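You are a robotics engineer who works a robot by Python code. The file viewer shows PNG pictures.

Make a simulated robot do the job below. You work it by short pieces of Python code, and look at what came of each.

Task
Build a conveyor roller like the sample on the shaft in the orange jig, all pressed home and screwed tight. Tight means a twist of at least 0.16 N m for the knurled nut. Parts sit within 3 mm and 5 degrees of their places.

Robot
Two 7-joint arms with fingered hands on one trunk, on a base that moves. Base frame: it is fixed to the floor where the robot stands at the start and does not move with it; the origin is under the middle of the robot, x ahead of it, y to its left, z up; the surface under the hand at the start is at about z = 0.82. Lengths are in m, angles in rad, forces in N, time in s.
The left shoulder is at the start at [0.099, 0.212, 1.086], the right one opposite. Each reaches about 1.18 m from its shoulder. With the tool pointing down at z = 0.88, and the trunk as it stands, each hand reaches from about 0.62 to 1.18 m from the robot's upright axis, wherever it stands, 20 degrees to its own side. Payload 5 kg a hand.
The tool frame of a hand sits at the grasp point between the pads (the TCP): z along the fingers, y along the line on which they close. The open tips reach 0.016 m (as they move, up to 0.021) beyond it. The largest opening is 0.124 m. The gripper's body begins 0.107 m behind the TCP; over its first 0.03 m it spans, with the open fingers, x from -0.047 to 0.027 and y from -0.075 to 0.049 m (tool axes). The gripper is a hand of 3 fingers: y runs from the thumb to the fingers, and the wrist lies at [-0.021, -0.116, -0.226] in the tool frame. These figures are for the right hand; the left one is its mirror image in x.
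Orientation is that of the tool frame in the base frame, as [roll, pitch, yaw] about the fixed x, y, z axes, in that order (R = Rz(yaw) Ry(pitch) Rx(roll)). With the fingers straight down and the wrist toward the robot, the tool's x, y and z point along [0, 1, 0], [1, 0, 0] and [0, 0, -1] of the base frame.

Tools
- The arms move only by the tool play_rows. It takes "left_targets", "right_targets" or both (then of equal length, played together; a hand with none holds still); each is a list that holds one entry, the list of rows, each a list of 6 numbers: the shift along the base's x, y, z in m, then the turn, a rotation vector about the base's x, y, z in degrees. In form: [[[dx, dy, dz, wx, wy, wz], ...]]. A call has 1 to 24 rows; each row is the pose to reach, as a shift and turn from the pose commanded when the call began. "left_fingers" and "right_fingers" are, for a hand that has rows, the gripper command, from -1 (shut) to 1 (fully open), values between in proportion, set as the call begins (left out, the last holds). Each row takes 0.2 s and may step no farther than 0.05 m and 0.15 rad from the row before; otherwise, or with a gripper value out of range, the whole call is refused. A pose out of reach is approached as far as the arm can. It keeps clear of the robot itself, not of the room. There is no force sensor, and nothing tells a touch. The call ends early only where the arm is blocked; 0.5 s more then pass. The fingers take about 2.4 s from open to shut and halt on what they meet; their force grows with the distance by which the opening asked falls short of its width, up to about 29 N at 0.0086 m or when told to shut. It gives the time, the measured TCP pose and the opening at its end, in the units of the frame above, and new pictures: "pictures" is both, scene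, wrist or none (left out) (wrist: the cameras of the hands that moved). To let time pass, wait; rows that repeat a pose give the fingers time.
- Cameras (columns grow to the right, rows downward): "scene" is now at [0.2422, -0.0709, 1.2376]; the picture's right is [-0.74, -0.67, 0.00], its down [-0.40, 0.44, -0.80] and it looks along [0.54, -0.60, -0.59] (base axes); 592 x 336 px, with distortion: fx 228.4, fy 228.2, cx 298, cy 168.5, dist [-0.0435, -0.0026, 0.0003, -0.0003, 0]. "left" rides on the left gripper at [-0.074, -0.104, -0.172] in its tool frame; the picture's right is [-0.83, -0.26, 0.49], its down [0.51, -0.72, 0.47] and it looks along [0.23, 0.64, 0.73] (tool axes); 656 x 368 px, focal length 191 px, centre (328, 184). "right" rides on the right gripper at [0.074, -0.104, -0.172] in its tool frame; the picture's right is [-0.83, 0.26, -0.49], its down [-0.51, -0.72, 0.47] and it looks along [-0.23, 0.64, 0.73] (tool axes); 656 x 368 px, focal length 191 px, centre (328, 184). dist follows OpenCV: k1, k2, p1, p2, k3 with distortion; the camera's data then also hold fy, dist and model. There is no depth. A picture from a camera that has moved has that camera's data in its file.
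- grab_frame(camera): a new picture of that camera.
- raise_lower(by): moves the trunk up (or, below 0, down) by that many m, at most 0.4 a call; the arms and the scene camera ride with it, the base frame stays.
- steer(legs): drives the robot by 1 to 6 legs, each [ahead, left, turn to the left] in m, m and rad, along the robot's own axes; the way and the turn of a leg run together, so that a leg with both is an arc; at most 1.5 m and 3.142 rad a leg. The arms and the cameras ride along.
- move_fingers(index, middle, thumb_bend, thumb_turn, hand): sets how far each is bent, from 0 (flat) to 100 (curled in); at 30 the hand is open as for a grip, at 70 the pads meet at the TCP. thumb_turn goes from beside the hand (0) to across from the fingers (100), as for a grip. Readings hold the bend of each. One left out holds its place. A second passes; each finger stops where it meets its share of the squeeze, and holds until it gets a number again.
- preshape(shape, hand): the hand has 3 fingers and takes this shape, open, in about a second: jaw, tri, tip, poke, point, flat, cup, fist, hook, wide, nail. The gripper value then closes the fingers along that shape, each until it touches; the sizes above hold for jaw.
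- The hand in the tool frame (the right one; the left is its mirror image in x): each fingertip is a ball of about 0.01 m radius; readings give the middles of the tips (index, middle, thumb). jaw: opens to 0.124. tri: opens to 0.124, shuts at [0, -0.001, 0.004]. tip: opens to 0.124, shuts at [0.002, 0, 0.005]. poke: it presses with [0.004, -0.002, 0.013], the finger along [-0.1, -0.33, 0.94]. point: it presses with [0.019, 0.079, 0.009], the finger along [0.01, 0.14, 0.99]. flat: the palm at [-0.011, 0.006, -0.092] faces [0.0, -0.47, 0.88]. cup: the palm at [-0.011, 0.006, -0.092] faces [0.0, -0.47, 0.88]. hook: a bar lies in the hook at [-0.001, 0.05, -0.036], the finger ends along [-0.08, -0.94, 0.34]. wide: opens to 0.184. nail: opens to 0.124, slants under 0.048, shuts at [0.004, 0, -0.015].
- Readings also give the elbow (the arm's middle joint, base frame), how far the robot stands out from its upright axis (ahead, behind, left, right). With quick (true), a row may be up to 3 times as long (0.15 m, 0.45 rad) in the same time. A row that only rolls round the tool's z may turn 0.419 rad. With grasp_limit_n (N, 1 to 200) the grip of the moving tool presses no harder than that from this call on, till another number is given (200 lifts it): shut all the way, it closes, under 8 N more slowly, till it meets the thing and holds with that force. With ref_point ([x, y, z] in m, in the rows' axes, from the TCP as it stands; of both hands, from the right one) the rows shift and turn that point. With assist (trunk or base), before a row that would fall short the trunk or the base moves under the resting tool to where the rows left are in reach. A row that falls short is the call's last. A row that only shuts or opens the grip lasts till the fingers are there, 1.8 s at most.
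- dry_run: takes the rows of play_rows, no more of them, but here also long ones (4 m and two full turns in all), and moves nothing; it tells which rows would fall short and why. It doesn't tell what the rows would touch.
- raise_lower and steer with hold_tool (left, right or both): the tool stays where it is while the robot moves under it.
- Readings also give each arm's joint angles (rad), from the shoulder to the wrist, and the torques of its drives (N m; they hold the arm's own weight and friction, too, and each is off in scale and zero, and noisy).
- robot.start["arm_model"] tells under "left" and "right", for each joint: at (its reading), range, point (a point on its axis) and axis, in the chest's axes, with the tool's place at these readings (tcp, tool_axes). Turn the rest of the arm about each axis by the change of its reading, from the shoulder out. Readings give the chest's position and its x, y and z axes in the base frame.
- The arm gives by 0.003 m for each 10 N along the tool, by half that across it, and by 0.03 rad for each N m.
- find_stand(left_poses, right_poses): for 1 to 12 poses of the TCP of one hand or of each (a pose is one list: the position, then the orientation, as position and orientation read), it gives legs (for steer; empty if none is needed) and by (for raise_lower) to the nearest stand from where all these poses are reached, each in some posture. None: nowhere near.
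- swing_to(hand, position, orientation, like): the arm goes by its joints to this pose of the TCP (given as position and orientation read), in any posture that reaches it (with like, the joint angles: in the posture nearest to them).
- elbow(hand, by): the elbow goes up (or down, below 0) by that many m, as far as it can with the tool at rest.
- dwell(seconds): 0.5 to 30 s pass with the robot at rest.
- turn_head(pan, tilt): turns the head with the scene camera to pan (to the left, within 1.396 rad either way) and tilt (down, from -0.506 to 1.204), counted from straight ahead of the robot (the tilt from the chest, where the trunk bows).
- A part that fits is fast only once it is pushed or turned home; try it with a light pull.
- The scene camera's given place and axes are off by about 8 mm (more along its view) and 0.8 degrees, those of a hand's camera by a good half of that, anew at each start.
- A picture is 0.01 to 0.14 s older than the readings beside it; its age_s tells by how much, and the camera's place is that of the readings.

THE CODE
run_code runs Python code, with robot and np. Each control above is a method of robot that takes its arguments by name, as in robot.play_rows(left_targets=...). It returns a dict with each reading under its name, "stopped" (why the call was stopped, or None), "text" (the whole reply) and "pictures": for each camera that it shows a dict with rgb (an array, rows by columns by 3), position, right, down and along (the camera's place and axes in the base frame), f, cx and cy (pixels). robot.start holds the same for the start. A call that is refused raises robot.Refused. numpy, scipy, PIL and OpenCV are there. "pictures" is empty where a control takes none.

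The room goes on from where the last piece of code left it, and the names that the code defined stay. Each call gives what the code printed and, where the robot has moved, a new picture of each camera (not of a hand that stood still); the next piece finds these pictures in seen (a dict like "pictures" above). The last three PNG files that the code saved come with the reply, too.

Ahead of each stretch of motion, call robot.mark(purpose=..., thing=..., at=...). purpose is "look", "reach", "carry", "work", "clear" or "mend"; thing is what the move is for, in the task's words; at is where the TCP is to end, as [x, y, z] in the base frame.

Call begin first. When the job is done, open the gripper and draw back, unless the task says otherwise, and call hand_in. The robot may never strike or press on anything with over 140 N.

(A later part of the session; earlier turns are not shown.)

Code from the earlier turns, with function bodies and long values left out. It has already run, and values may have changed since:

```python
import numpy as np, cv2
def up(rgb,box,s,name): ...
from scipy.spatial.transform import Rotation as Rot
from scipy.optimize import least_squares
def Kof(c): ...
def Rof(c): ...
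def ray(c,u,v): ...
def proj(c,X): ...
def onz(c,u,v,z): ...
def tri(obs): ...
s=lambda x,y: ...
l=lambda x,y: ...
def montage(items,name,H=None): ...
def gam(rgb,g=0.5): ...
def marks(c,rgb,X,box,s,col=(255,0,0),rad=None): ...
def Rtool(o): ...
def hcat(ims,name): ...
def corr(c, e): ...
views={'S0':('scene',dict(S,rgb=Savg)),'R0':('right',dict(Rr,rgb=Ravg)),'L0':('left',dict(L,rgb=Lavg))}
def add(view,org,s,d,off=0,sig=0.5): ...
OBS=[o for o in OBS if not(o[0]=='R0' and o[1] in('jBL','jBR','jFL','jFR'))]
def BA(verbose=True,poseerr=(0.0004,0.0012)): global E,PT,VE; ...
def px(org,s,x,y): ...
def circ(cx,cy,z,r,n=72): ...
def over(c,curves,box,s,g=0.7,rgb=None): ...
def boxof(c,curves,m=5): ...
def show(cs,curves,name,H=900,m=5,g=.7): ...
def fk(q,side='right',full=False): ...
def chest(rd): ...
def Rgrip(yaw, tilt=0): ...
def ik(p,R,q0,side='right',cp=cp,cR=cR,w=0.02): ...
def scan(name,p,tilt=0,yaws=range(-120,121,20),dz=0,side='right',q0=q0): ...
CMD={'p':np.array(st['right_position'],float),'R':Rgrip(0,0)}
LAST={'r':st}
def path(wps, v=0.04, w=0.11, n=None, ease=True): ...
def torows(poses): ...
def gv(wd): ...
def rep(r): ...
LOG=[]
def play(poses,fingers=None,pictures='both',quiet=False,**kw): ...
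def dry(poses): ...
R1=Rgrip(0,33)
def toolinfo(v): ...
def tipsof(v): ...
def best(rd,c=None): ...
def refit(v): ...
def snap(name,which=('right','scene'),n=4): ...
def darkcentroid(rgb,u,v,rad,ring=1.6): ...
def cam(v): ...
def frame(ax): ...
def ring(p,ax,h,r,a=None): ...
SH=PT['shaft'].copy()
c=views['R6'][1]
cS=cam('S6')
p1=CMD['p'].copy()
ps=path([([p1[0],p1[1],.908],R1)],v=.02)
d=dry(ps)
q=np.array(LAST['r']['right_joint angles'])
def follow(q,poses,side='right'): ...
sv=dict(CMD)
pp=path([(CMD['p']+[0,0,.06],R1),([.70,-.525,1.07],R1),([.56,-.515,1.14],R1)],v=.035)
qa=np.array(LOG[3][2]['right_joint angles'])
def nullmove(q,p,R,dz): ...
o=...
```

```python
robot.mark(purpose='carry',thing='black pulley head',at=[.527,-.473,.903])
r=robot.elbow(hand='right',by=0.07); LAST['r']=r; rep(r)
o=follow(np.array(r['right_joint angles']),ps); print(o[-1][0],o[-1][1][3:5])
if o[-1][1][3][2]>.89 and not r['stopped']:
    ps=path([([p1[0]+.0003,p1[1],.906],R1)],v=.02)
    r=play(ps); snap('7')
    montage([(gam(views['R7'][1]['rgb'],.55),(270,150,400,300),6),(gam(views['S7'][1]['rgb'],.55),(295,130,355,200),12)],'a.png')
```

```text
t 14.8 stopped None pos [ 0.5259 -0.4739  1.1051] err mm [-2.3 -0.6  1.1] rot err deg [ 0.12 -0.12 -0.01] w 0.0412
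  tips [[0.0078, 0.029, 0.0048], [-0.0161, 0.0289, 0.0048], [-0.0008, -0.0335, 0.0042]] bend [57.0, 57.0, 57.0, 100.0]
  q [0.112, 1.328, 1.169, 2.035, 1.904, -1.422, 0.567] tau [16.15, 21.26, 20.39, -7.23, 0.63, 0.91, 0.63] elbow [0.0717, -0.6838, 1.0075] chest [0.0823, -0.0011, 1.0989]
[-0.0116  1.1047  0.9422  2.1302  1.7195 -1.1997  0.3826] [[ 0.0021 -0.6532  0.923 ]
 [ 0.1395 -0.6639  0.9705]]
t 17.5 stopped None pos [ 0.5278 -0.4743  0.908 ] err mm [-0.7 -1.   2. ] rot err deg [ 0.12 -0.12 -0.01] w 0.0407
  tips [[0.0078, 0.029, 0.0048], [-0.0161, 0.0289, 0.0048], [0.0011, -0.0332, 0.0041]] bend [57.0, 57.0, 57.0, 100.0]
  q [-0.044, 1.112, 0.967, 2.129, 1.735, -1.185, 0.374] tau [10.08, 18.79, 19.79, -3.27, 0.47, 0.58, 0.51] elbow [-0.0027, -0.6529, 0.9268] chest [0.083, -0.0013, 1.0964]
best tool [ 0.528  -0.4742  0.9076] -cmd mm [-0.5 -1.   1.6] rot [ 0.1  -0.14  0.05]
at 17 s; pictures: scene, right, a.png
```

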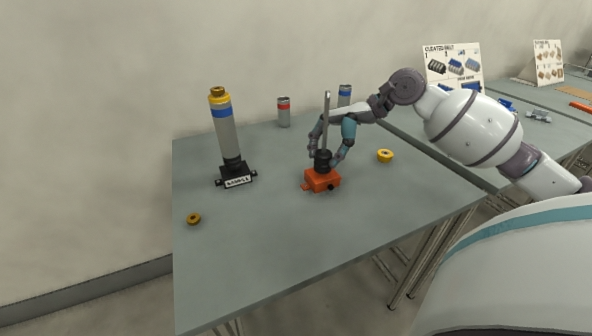

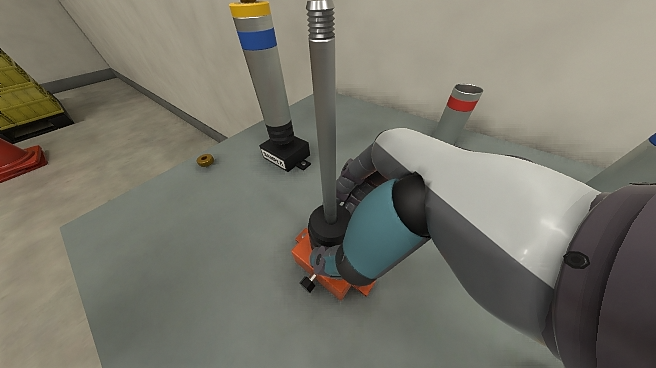

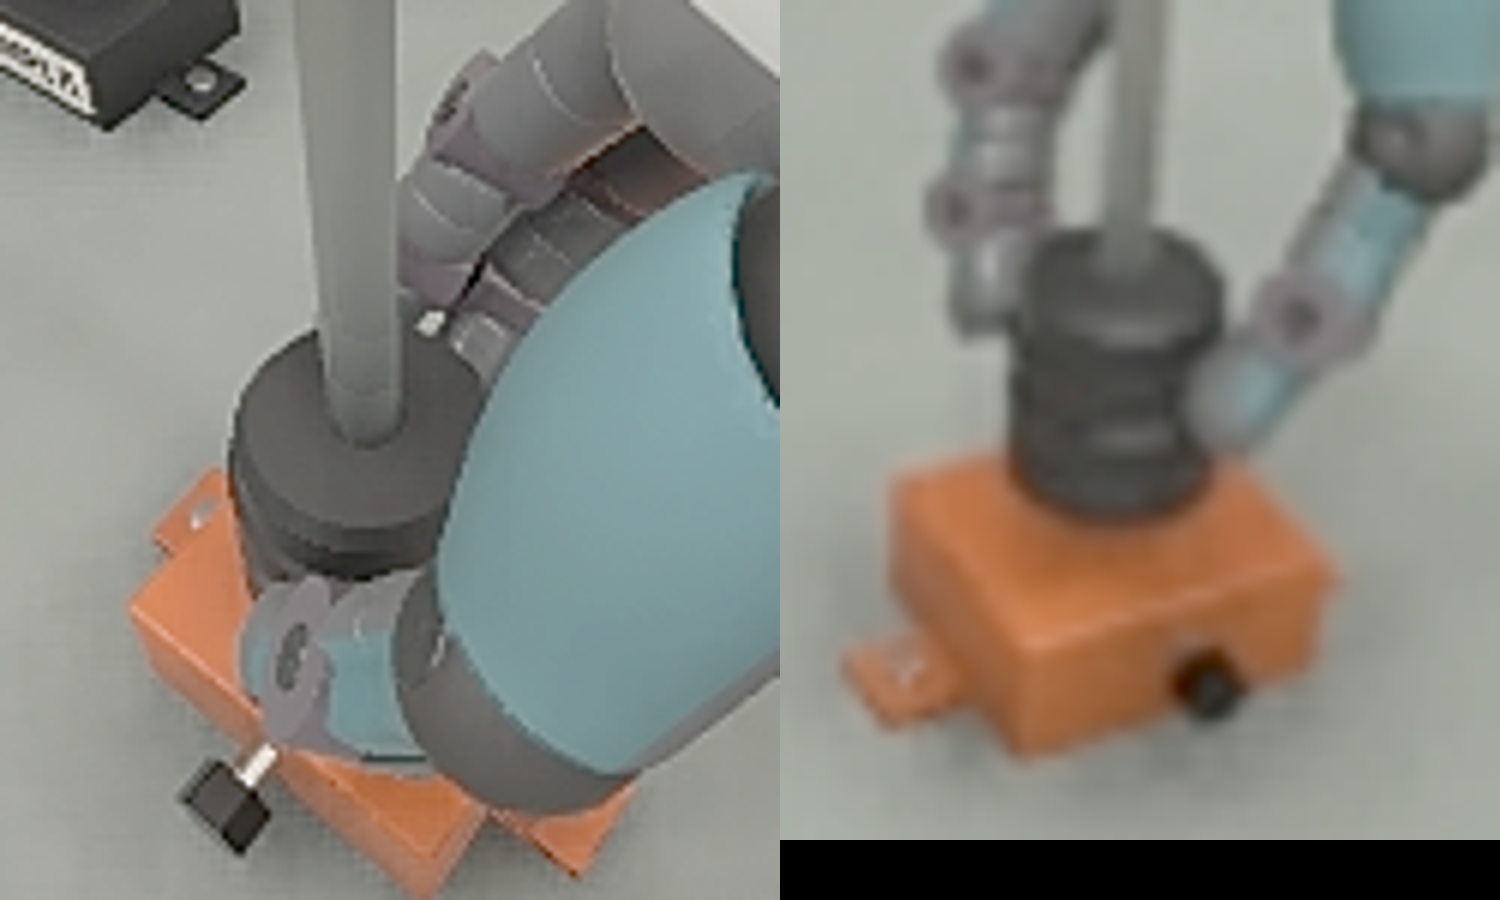

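```python
robot.mark(purpose='work',thing='black pulley head',at=[.528,-.474,.902])
p1=CMD['p'].copy()
r=play([(p1+[0,0,-d],R1) for d in (.003,.006,.008,.009)]); snap('8')
montage([(gam(views['R7'][1]['rgb'],.55),(290,170,380,290),6),(gam(views['R8'][1]['rgb'],.55),(290,170,380,290),6),(gam(views['S8'][1]['rgb'],.55),(295,130,355,200),10)],'a.png')
def jac(rd):
    c0,C0=chest(rd); a,B,pts,axs=fk(rd['right_joint angles'],'right',True)
    return np.array([np.concatenate([C0@np.cross(axs[i],a-pts[i]),C0@axs[i]]) for i in range(7)]).T
print(jac(r)[2])
cur=[ring(PT['shaft'],[0,0,1],-h,.006) for h in np.arange(0,.03,.003)]
c=cam('R7'); hcat([over(c,[],(295,0,350,60),14),over(c,cur,(295,0,350,60),14)],'b.png')
```

```text
t 18.6 stopped None pos [ 0.5275 -0.4741  0.901 ] err mm [-1.  -0.8  4. ] rot err deg [ 0.06 -0.27  0.01] w 0.0405
  tips [[0.0077, 0.028, 0.0046], [-0.0161, 0.0289, 0.0048], [0.0027, -0.0328, 0.0038]] bend [58.0, 58.0, 56.0, 100.0]
  q [-0.045, 1.105, 0.956, 2.129, 1.728, -1.175, 0.365] tau [4.77, 16.84, 18.21, -3.87, -0.82, -0.17, 0.19] elbow [-0.004, -0.6511, 0.9242] chest [0.0828, -0.0009, 1.0963]
best tool [ 0.5278 -0.4741  0.9008] -cmd mm [-0.7 -0.9  3.8] rot [ 0.04 -0.29  0.05]
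[0.4287 0.2043 0.4569 0.0813 0.1105 0.1455 0.0344]
at 19 s; pictures: scene, right, a.png, b.png
```

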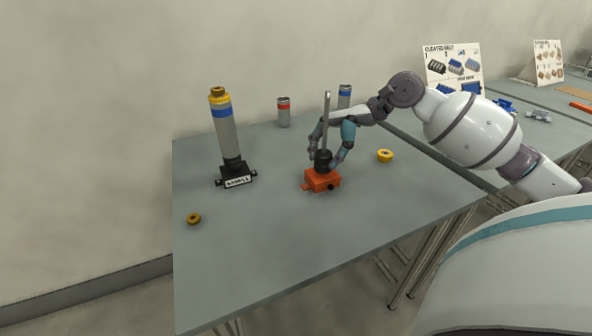

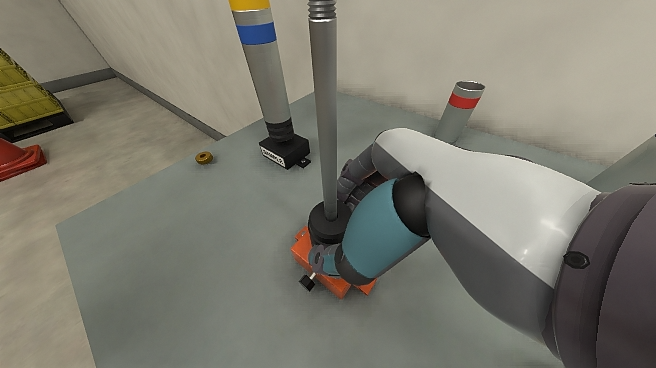

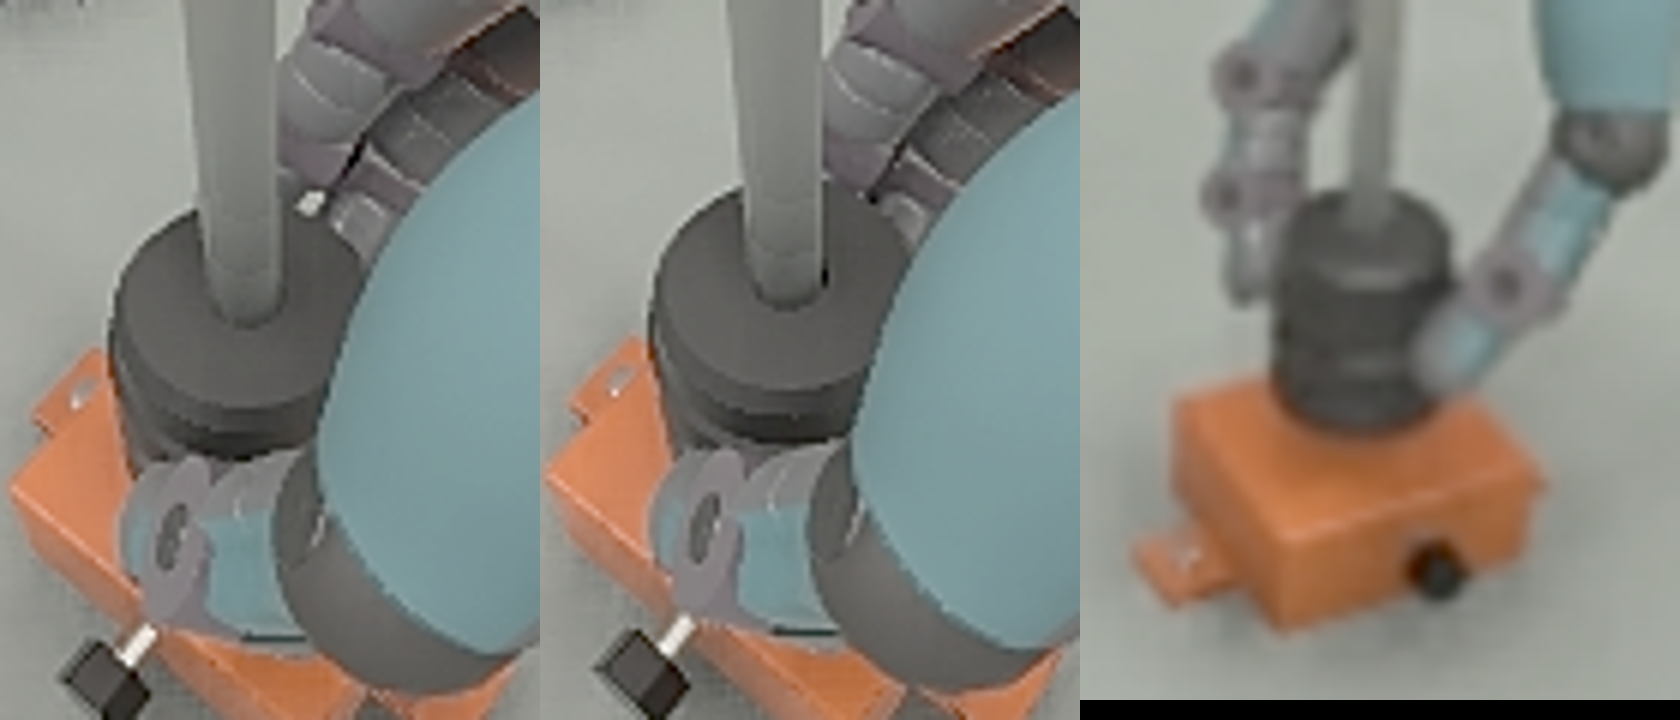

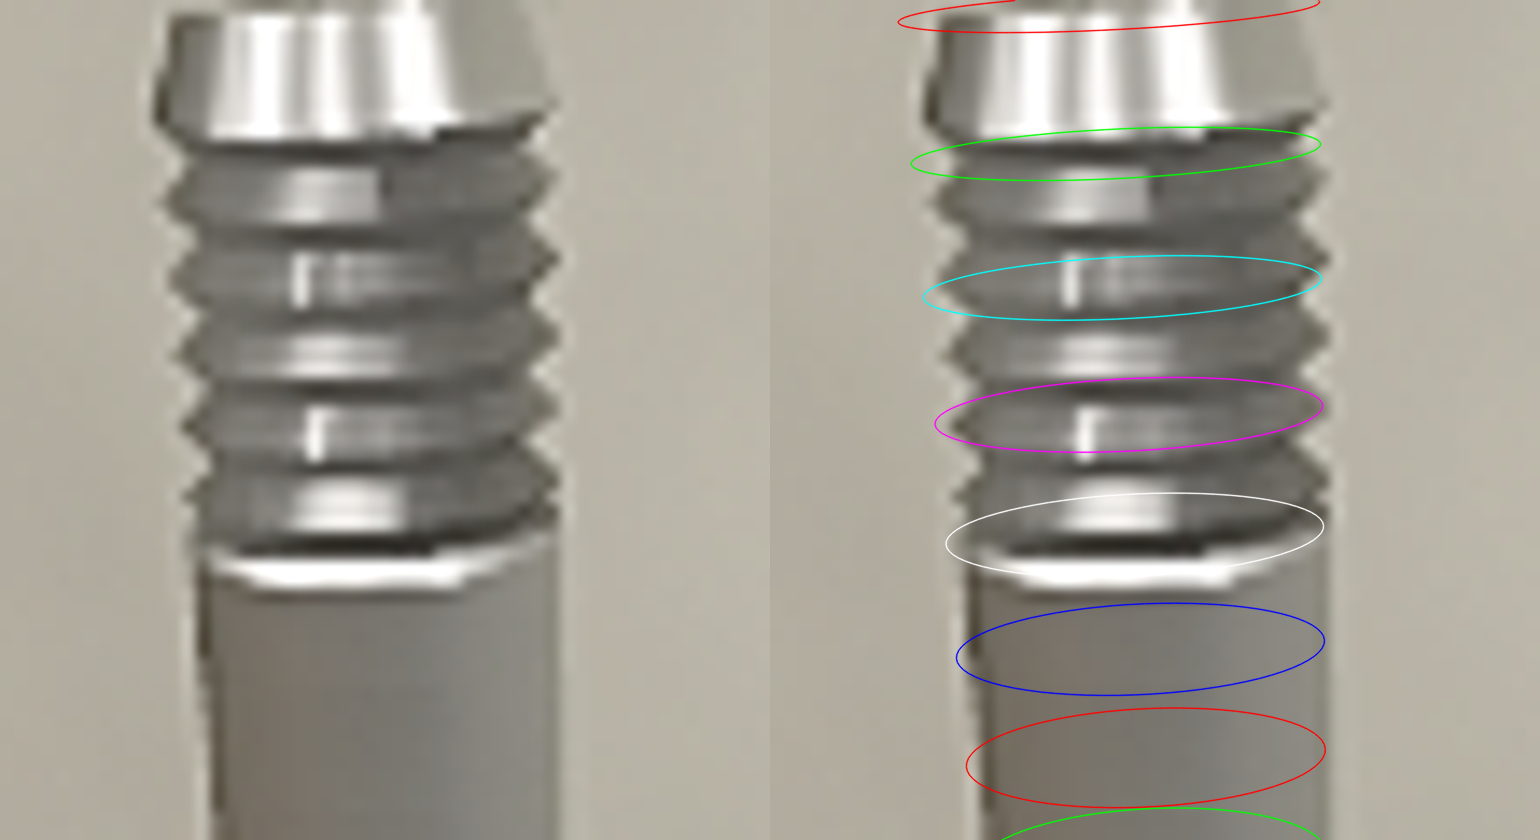

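```python
def cam(v):
    c=views[v][1]
    if views[v][0]=='scene': return corr(c,E['scene']+VE['S0'])
    return corr(c,E[views[v][0]]+VE.get(v,0))
def onaxis(c,u,v,xy):
    r=ray(c,u,v); p=np.array(c['position']); t=((xy-p[:2])@r[:2])/(r[:2]@r[:2]); X=p+t*r; return X
sx=PT['samp'][:2]
cur=[circ(*sx,z,.025) for z in (.866,.872,.880,.888,.896,.908)]
show(['R2'],cur,'a.png',g=.5,m=8)
ims=[]
for v,z in (('R7',.9233),('R8',.9233)):
    cur=[circ(*SH[:2],z,.02),circ(*SH[:2],z,.0065),circ(*SH[:2],z-.004,.02)]
    ims.append(over(cam(v),cur,(300,192,356,256),14,g=.5))
hcat(ims,'b.png')
ims=[]
for v in ('S7','S8'):
    cur=[circ(*SH[:2],.866,.025),circ(*SH[:2],.919,.02),np.array([PT[k] for k in('jFL','jFR','jBR','jBL','jFL')])]
    ims.append(over(cam(v),cur,(300,142,345,195),16,g=.5))
hcat(ims,'c.png')
```

```text
at 19 s; pictures: a.png, b.png, c.png
```

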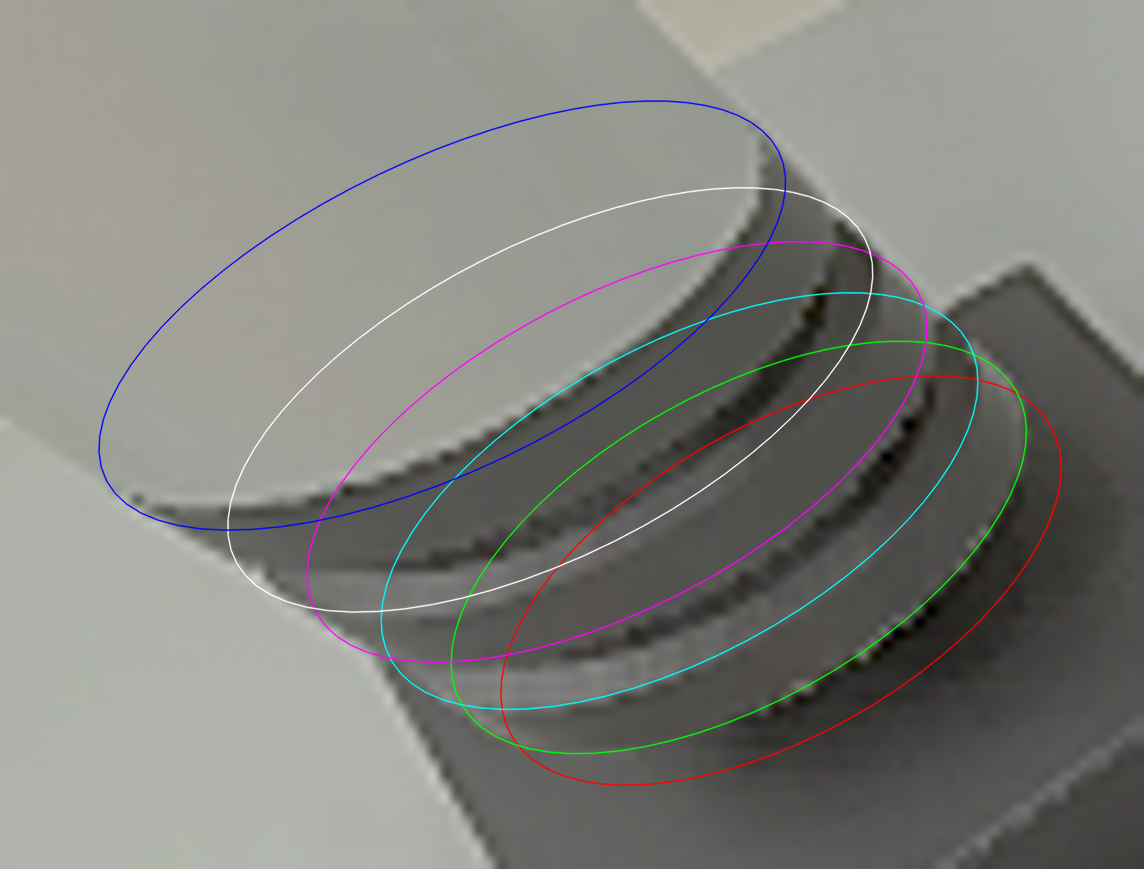

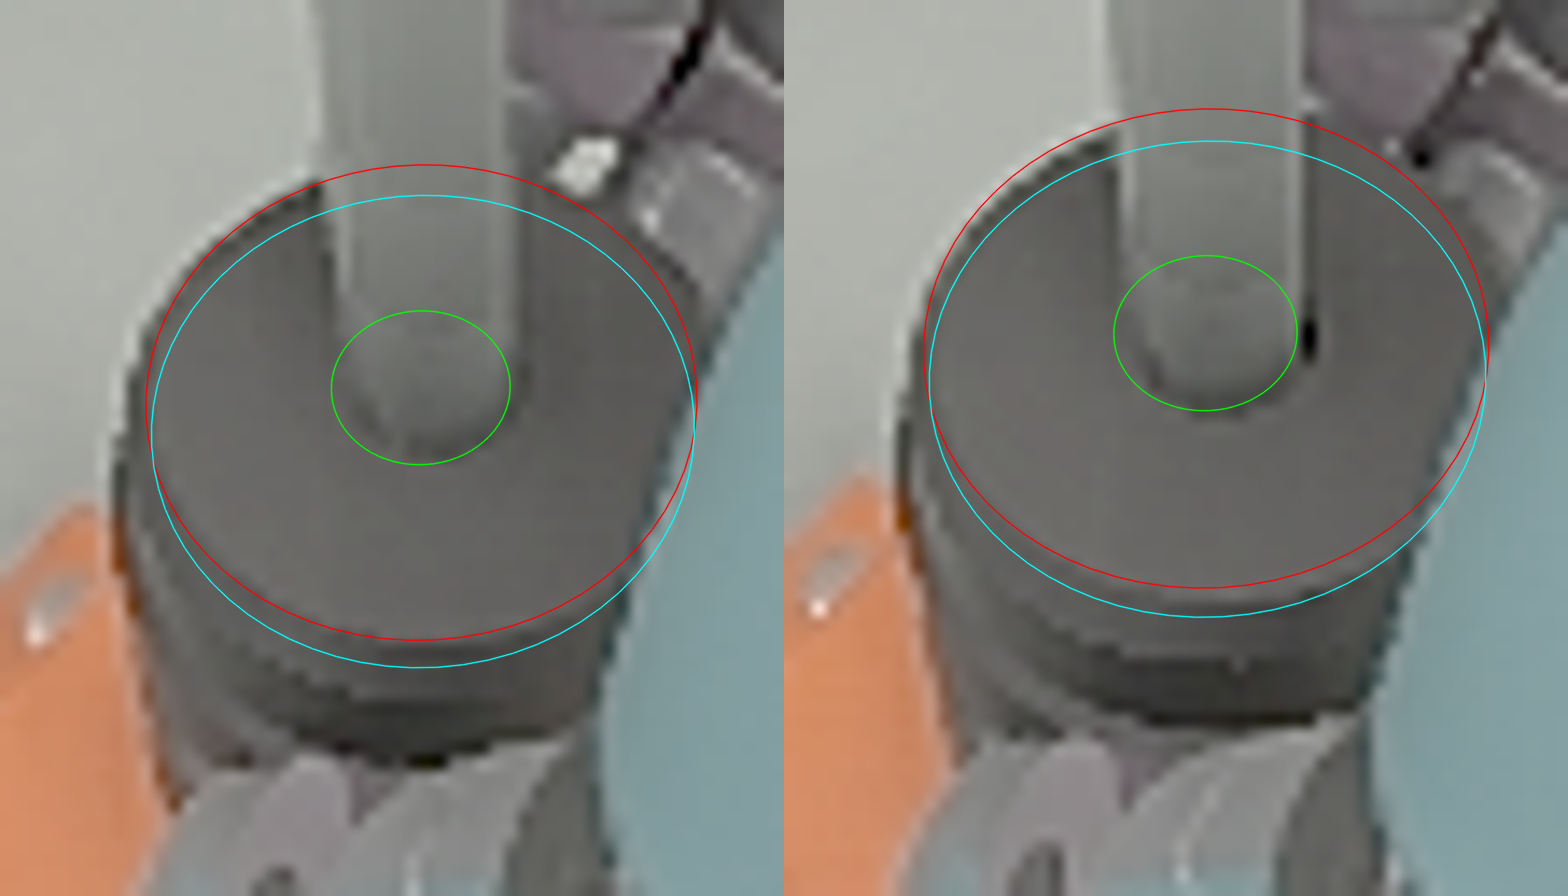

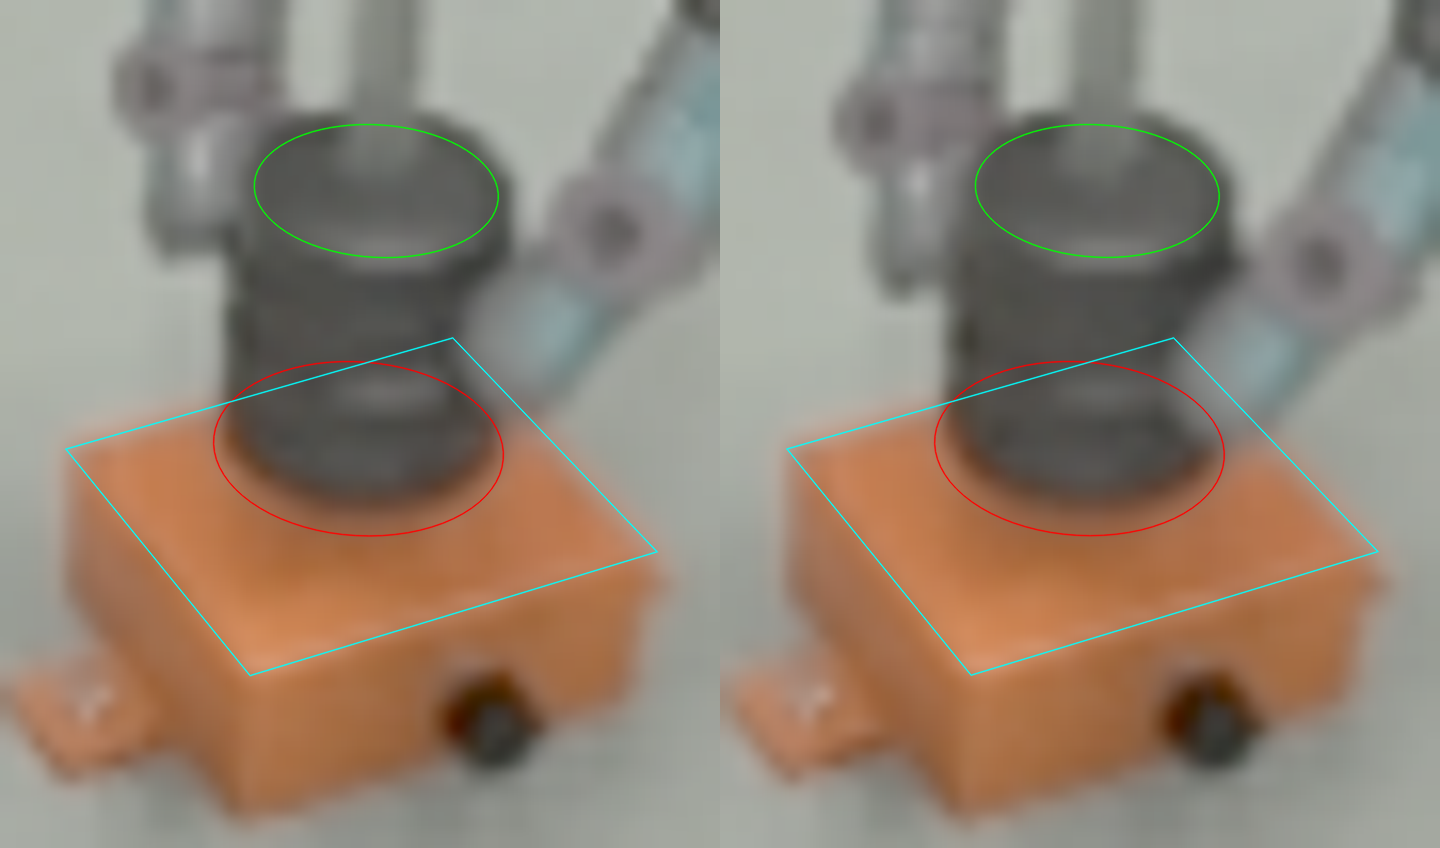

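```python
cS=cam('S4')
b=onz(cS,*px((268,80),14,1032,575),.821); print(b)
t_=onaxis(cS,*px((268,80),14,1083,88),b[:2]); print(t_)
BL=np.array([b[0],b[1],.971])
show(['S4','R7'],[circ(*BL[:2],z,.025) for z in (.821,.971,.941,.959)],'a.png',g=.7,m=8) if False else None
hcat([over(cS,[circ(*BL[:2],z,.025) for z in (.821,.971)],(325,75,370,130),14),over(cam('R7'),[circ(*BL[:2],z,.025) for z in (.821,.971)],(560,100,656,220),6)],'a.png')
# wall from the skirting board
for v,pp in (('R7',[(60,84),(108,71),(150,96),(225,137)]),('R4',[(118,86),(190,133),(250,177)])):
    for u,w in pp: print(v,onz(cam(v),u,w,0.1))
R2=Rgrip(0,0)
p0=CMD['p'].copy()
wp=[(p0+[0,0,.005],R1),(p0+[0,-.05,.07],R1),([.60,-.68,1.06],Rgrip(0,18)),([BL[0]-.01,BL[1]+.01,1.035],R2)]
ps=path(wp[1:],v=.04); print(len(ps))
o=follow(np.array(LAST['r']['right_joint angles']),ps)
for q_,pp in o[::2]+[o[-1]]: print(q_,pp[3],pp[4])
```

```text
[ 0.7136 -0.8586  0.821 ]
[ 0.7143 -0.8582  0.9709]
R7 [2.3642 4.3255 0.1   ]
R7 [2.9868 4.1708 0.1   ]
R7 [2.2737 2.449  0.1   ]
R7 [1.6524 0.8604 0.1   ]
R4 [3.0342 4.1574 0.1   ]
R4 [1.9764 1.6278 0.1   ]
R4 [1.4639 0.5069 0.1   ]
15
[-0.0401  1.1163  0.9722  2.1143  1.7424 -1.1953  0.3668] [ 0.0006 -0.6556  0.9287] [ 0.1381 -0.6681  0.9754]
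[-0.0085  1.1593  1.0631  2.0239  1.8179 -1.3023  0.3404] [ 0.0158 -0.6637  0.944 ] [ 0.1468 -0.6865  1.0037]
[ 0.0131  1.2514  1.1282  1.8968  1.8183 -1.3978  0.2768] [ 0.0422 -0.6771  0.9786] [ 0.1673 -0.7076  1.047 ]
[ 0.0266  1.3788  1.1358  1.7127  1.8056 -1.4389  0.1656] [ 0.0777 -0.6885  1.0274] [ 0.1996 -0.7288  1.0964]
[ 0.0152  1.4853  1.1063  1.5314  1.7826 -1.4235  0.0214] [ 0.107  -0.692   1.0682] [ 0.228  -0.744   1.1308]
[-0.0196  1.5887  1.0609  1.3513  1.7672 -1.3646 -0.1351] [ 0.1371 -0.6904  1.1059] [ 0.2572 -0.7541  1.1587]
[-0.0953  1.7087  1.0069  1.142   1.8015 -1.2637 -0.3077] [ 0.177  -0.6823  1.1436] [ 0.294  -0.7596  1.1837]
[-0.1614  1.7754  0.9852  1.0213  1.846  -1.2003 -0.4042] [ 0.2031 -0.6749  1.1594] [ 0.3168 -0.7599  1.1925]
[-0.1614  1.7754  0.9852  1.0213  1.846  -1.2003 -0.4042] [ 0.2031 -0.6749  1.1594] [ 0.3168 -0.7599  1.1925]
at 19 s; pictures: a.png
```

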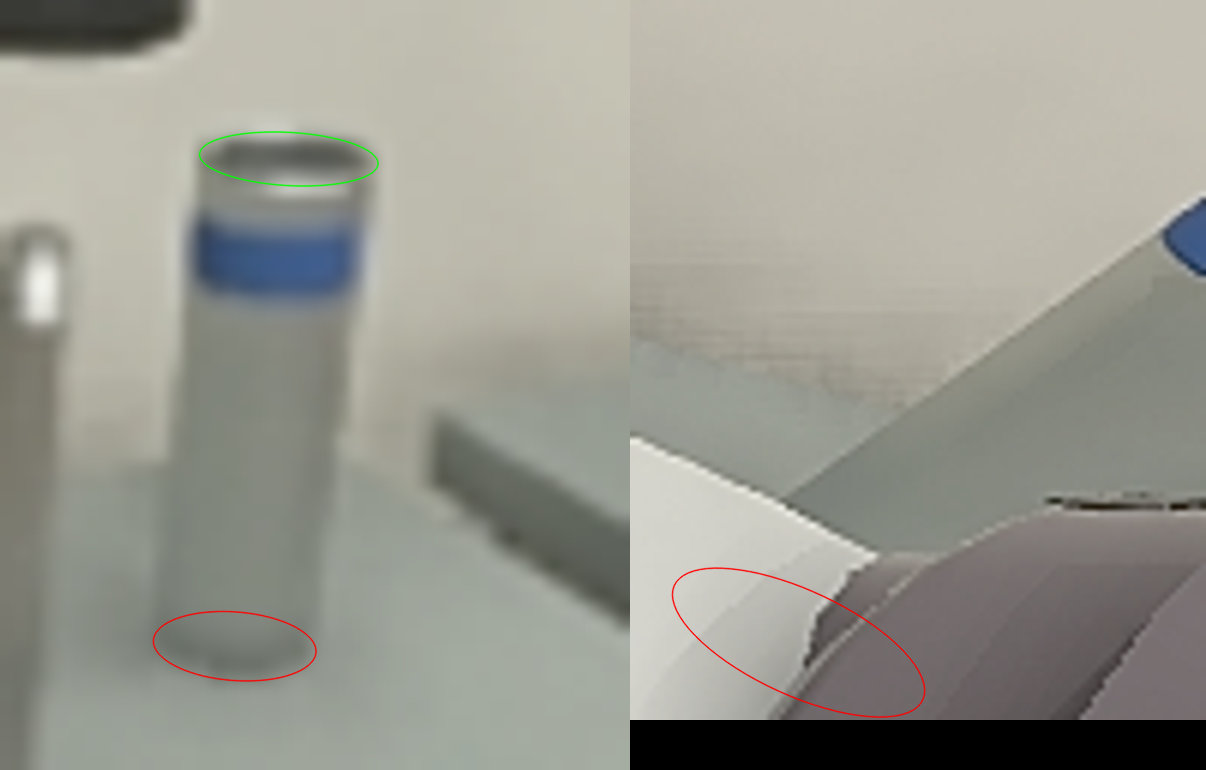

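```python
robot.mark(purpose='clear',thing='black pulley head',at=(p0+[0,-.05,.07]).tolist())
r=play([(p0+[0,0,.003],R1),(p0+[0,0,.005],R1),(p0+[0,0,.006],R1),(p0+[0,-.002,.008],R1)],gv(.082),pictures='none')
robot.mark(purpose='reach',thing='blue-band tube',at=[BL[0],BL[1],.957])
ps=path([(p0+[0,-.05,.07],R1),([.60,-.68,1.06],Rgrip(0,18)),([BL[0]-.008,BL[1]+.008,1.03],R2)],v=.04)
r=play(ps); snap('9')
```

```text
t 19.9 stopped None pos [ 0.5284 -0.4753  0.9059] err mm [-0.1 -0.   0.9] rot err deg [ 0.29 -0.08 -0.04] w 0.0695
  tips [[0.0077, 0.0451, 0.0051], [-0.0147, 0.045, 0.0054], [0.0009, -0.048, 0.0049]] bend [47.0, 47.0, 47.0, 99.0]
  q [-0.042, 1.11, 0.963, 2.124, 1.735, -1.185, 0.37] tau [10.17, 19.31, 19.94, -3.74, 0.6, 0.84, 0.53] elbow [-0.0003, -0.6541, 0.9249] chest [0.0832, -0.0014, 1.0963]
t 23.3 stopped None pos [ 0.7057 -0.8501  1.0295] err mm [ 0.1  0.5 -0.5] rot err deg [ 0.23  0.02 -0.16] w 0.0819
  tips [[0.0074, 0.0501, 0.0051], [-0.0152, 0.0504, 0.0039], [0.0012, -0.052, 0.0039]] bend [44.0, 44.0, 44.0, 99.0]
  q [-0.155, 1.782, 0.958, 1.011, 1.866, -1.187, -0.412] tau [33.9, 22.13, 21.22, -8.12, 0.53, 0.65, 0.71] elbow [0.2085, -0.6747, 1.1586] chest [0.0833, -0.0015, 1.0965]
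best tool [ 0.7061 -0.8503  1.0302] -cmd mm [0.5 0.4 0.2] rot [ 0.18  0.01 -0.11]
at 23 s; pictures: scene, right
```

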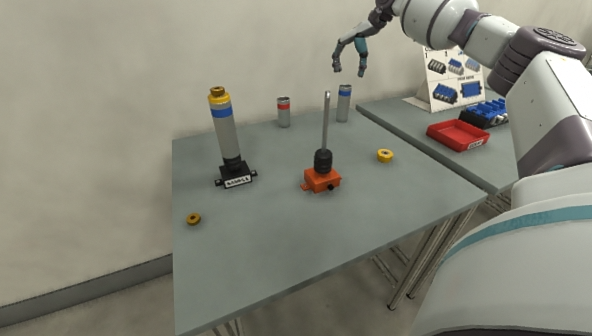

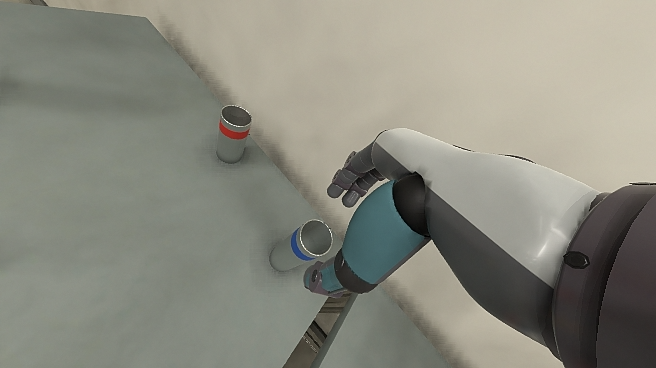

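```python
c=cam('R9')
hcat([over(c,[circ(*BL[:2],z,.025) for z in (.821,.971)],(262,210,342,280),12),over(c,[],(210,98,260,168),12)],'a.png')
hcat([over(c,[],(130,4,165,34),12),over(c,[circ(*BL[:2],.971,.025)],(290,212,340,264),18)],'b.png')
```

```text
at 23 s; pictures: a.png, b.png
```

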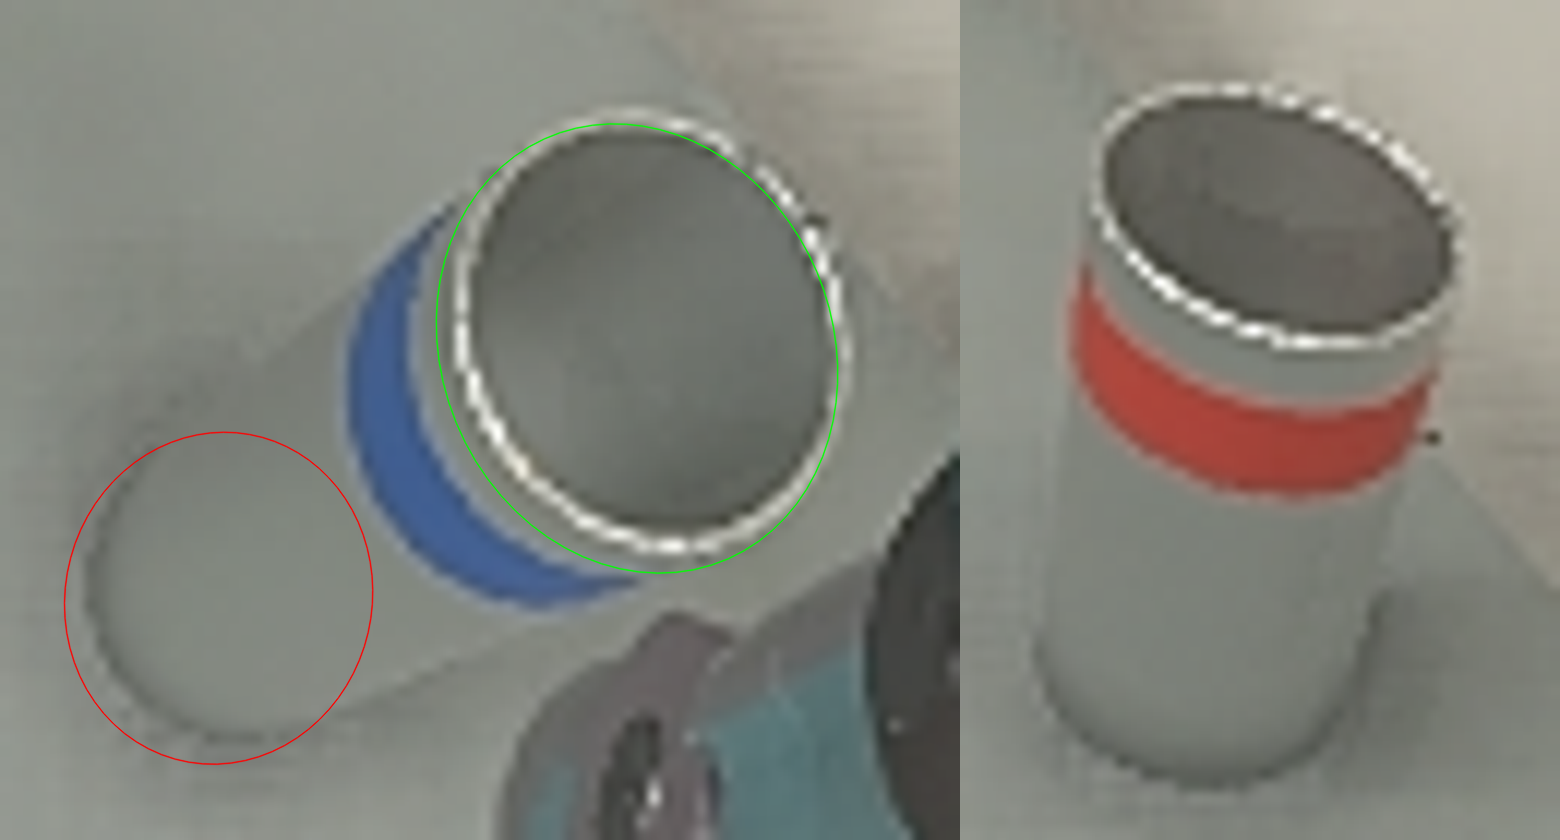

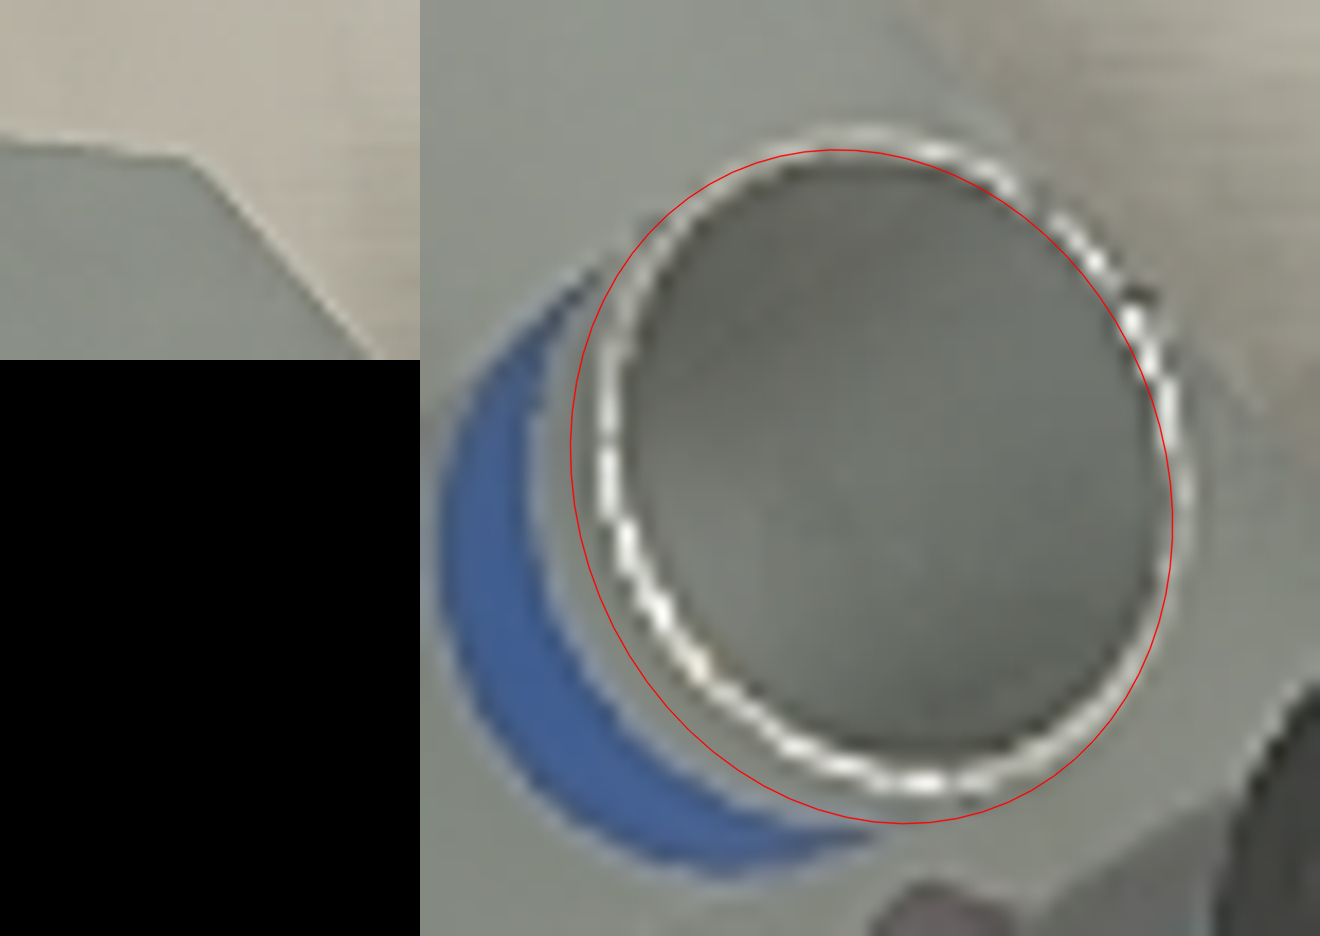

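```python
def fitcirc(c,pts,z,r=None):
    X=np.array([onz(c,u,v,z) for u,v in pts])[:,:2]
    f=lambda a:np.linalg.norm(X-a[:2],axis=1)-(a[2] if r is None else r)
    s=least_squares(f,np.r_[X.mean(0),.02]); return s.x,np.std(s.fun)
rim=[px((290,212),18,x-420,y) for x,y in [(860,135),(930,150),(1095,260),(1168,410),(1185,490),(1130,670),(920,783),(795,745),(660,610),(608,470),(625,310),(690,205)]]
foot=[px((262,210),12,x,y) for x,y in [(90,590),(110,490),(125,680),(240,738),(300,728)]]
add('R9',(130,4),12,{'corner':(195,160)},sig=.5)
add('R9',(210,98),12,{'red':(1274,210)},960,sig=.6)
cc,_=fitcirc(c,rim,.971); OBS.append(('R9','blue',*proj(c,[cc[0],cc[1],.971])[0],.3))
BA(False); c=cam('R9'); print(E['right'],VE['R9'],PT['blue'],PT['shaft'])
for z in (.969,.971,.973): print(z,fitcirc(c,rim,z))
print(fitcirc(c,foot,.821,.0245))
```

```text
[-0.0011 -0.0007  0.0019  0.005   0.0073 -0.0019] [-0.     -0.0001 -0.0001  0.001  -0.0008  0.0003] [ 0.7165 -0.8592  0.9707] [ 0.5262 -0.4732  1.0843]
0.969 (array([ 0.7174, -0.8598,  0.0244]), np.float64(0.00017667164780780573))
0.971 (array([ 0.7164, -0.8591,  0.0242]), np.float64(0.0001751482224653706))
0.973 (array([ 0.7154, -0.8584,  0.0239]), np.float64(0.00017362479712294655))
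(array([ 0.7179, -0.8595,  0.02  ]), np.float64(0.0005151585396166318))
at 23 s; pictures: none, as the robot has not moved
```

```python
G2=np.array([.7187,-.8567,.957])
ps=path([(G2+[-.001,.001,.035],R2),(G2-[.0003,.0003,.0008],R2)],v=.025)
r=play(ps,pictures='none')
r=play([(CMD['p'],CMD['R'])],-1,grasp_limit_n=22); snap('10')
c=cam('R10')
hcat([over(c,[circ(.717,-.8593,z,.025) for z in (.821,.971)],(255,160,385,300),7),over(cam('S10'),[circ(.717,-.8593,z,.025) for z in (.821,.971)],(320,60,375,130),12)],'a.png')
```

```text
t 24.8 stopped None pos [ 0.7195 -0.857   0.9564] err mm [ 1.1 -0.   0.2] rot err deg [ 0.11  0.02 -0.16] w 0.0819
  tips [[0.0074, 0.0501, 0.0051], [-0.0152, 0.0504, 0.0039], [0.0012, -0.052, 0.0039]] bend [44.0, 44.0, 44.0, 99.0]
  q [-0.271, 1.777, 0.916, 1.004, 1.95, -1.052, -0.461] tau [34.61, 18.65, 20.84, -7.93, 0.52, 0.58, 0.67] elbow [0.214, -0.6732, 1.1441] chest [0.0832, -0.0014, 1.0965]
t 27.1 stopped None pos [ 0.7194 -0.857   0.9565] err mm [ 1.  -0.   0.3] rot err deg [ 0.11 -0.09 -0.16] w 0.0393
  tips [[0.0084, 0.0301, 0.0046], [-0.0154, 0.0273, 0.0047], [-0.0008, -0.0334, 0.0037]] bend [58.0, 59.0, 57.0, 100.0]
  q [-0.269, 1.777, 0.918, 1.004, 1.95, -1.051, -0.461] tau [33.48, 19.54, 20.79, -8.57, 0.61, 0.27, 0.68] elbow [0.2087, -0.672, 1.1462] chest [0.0831, -0.0014, 1.0965]
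best tool [ 0.7196 -0.8573  0.9565] -cmd mm [ 1.2 -0.3  0.3] rot [ 0.09 -0.17 -0.12]
at 27 s; pictures: scene, right, a.png
```

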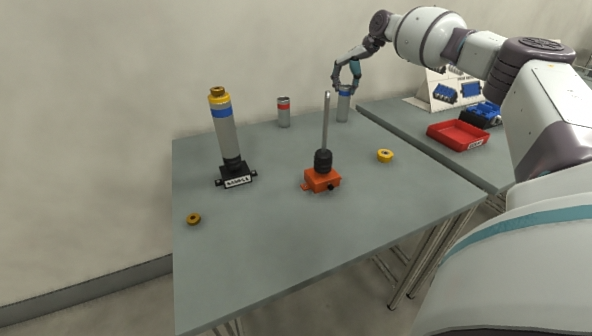

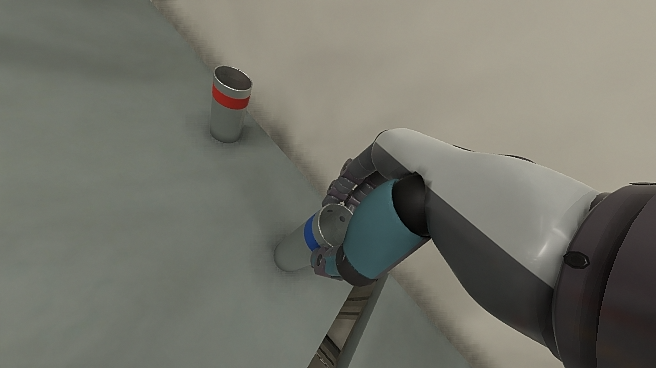

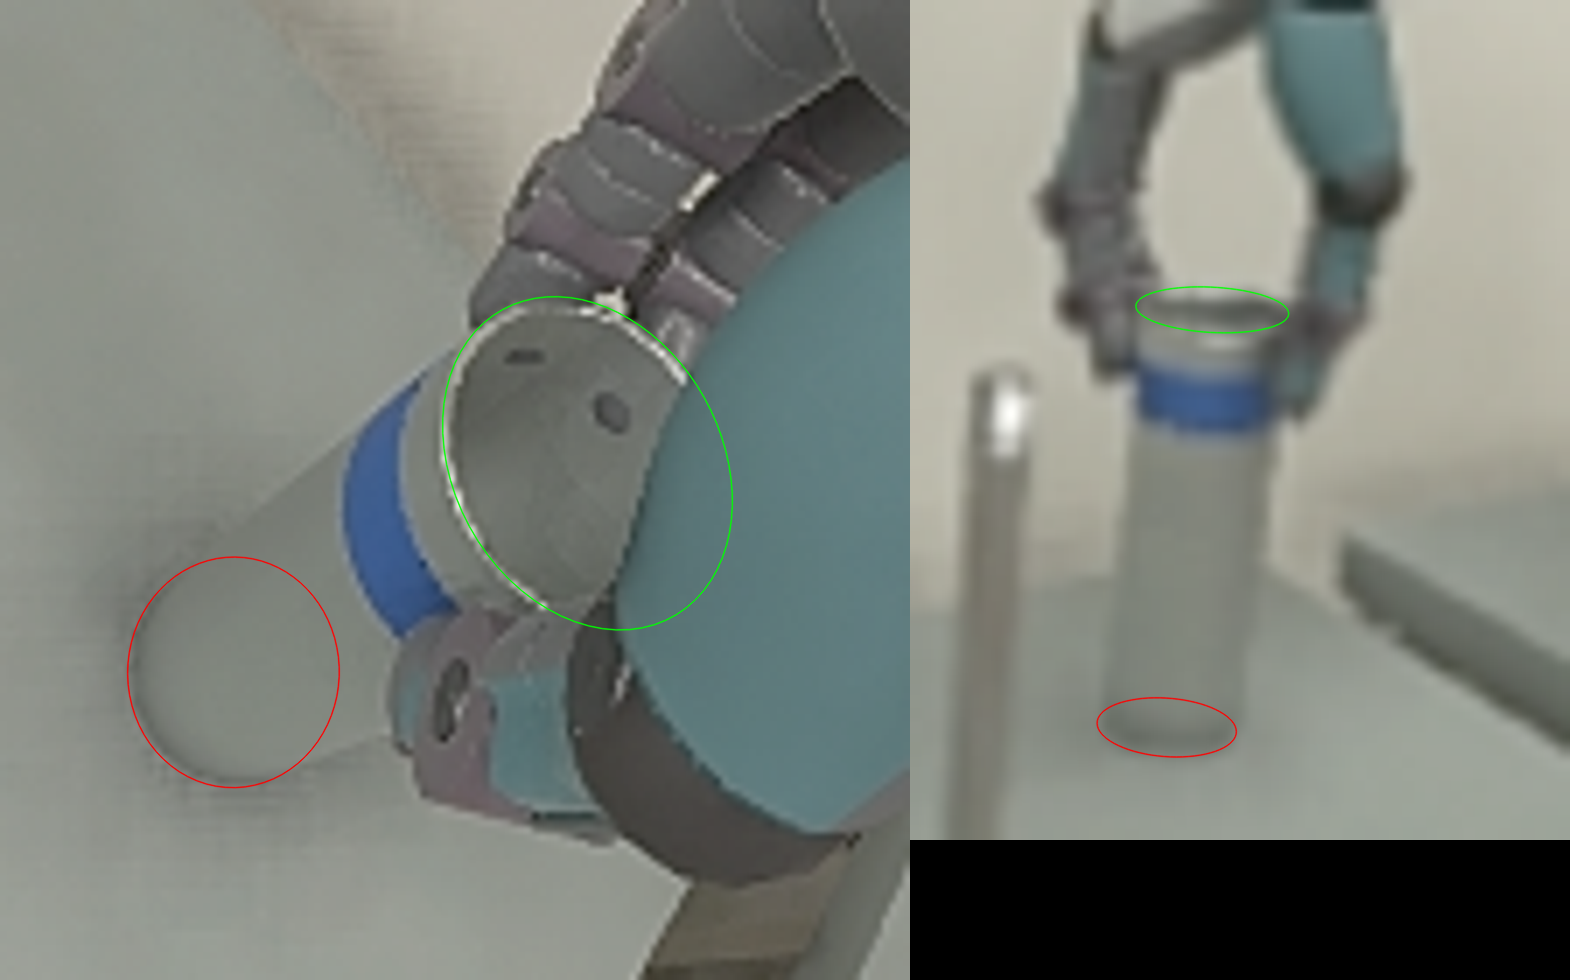

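```python
p0=CMD['p'].copy(); SH=PT['shaft'].copy()
for yaw in (0,20,-20):
    Ry=Rgrip(yaw,0)
    ps=path([(p0+[0,0,.05],R2),([.64,-.68,1.20],Rgrip(yaw/2,0)),([SH[0]+.003,SH[1]+.002,1.238],Ry)],v=.04)
    o=follow(np.array(LAST['r']['right_joint angles']),ps+[([SH[0],SH[1],z],Ry) for z in np.linspace(1.23,1.04,8)])
    print(yaw,len(ps),o[len(ps)-1][0],o[len(ps)-1][1][3],'|',o[-1][0],o[-1][1][3])
```

```text
0 17 [ 0.3513  1.7018  1.124   1.9792  1.7209 -1.7156  0.532 ] [ 0.1404 -0.6832  1.1712] | [ 0.2299  1.3859  0.9992  2.2645  1.4642 -1.5863  0.535 ] [ 0.0943 -0.6889  1.0235]
20 17 [ 0.3141  1.6858  1.1419  1.9019  1.8912 -1.6496  0.1828] [ 0.1407 -0.6846  1.163 ] | [ 0.1971  1.3768  1.021   2.1785  1.658  -1.5058  0.1529] [ 0.09   -0.6885  1.0204]
-20 17 [ 0.3682  1.7492  1.0972  2.0315  1.5934 -1.8242  0.8735] [ 0.1454 -0.6783  1.1927] | [ 0.241   1.4435  0.963   2.3246  1.322  -1.7064  0.918 ] [ 0.1062 -0.6914  1.0477]
at 27 s; pictures: none, as the robot has not moved
```

```python
R3=Rgrip(20,0)
cT=views['R10'][1]; toff=R3@(cT['tR'].T@(np.array([.7168,-.8595,.971])-cT['tp'])); print(toff)
robot.mark(purpose='carry',thing='blue-band tube',at=[SH[0]-toff[0],SH[1]-toff[1],1.046])
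ps=path([(p0+[0,0,.05],R2),([.64,-.68,1.21],Rgrip(10,0)),([SH[0]-toff[0]+.0005,SH[1]-toff[1],1.238],R3)],v=.04)
dry(ps)
r=play(ps); snap('11')
c=views['R11'][1]
def tubecur(top,ax=[0,0,1]): return [ring(top,ax,h,.025) for h in (0,-.15)]
top=c['tp']+toff
hcat([over(cam('R11'),tubecur(top)+[ring(SH,[0,0,1],-.162,.02)],(255,160,385,310),6),over(cam('S11'),tubecur(top)+[ring(SH,[0,0,1],0,.006)],(295,0,365,110),8)],'a.png')
```

```text
[-0.0018 -0.003   0.0145]
every row is in reach
right fingertips at the last pose, as now bent (base frame): [[0.552, -0.452, 1.233], [0.559, -0.477, 1.233], [0.496, -0.482, 1.234]]
t 30.9 stopped None pos [ 0.5269 -0.4728  1.2378] err mm [-1.6 -2.7 -0.2] rot err deg [-0.07  0.01  0.01] w 0.0382
  tips [[0.0084, 0.0275, 0.0043], [-0.0158, 0.0267, 0.0056], [-0.0008, -0.0334, 0.0037]] bend [58.0, 59.0, 57.0, 100.0]
  q [0.269, 1.679, 1.192, 1.904, 1.887, -1.66, 0.182] tau [22.76, 21.93, 18.96, -10.31, -0.3, 1.17, 0.78] elbow [0.1411, -0.6846, 1.163] chest [0.0821, -0.0005, 1.0976]
best tool [ 0.527  -0.4725  1.2378] -cmd mm [-1.5 -2.4 -0.2] rot [-0.06  0.06  0.05]
at 31 s; pictures: scene, right, a.png
```

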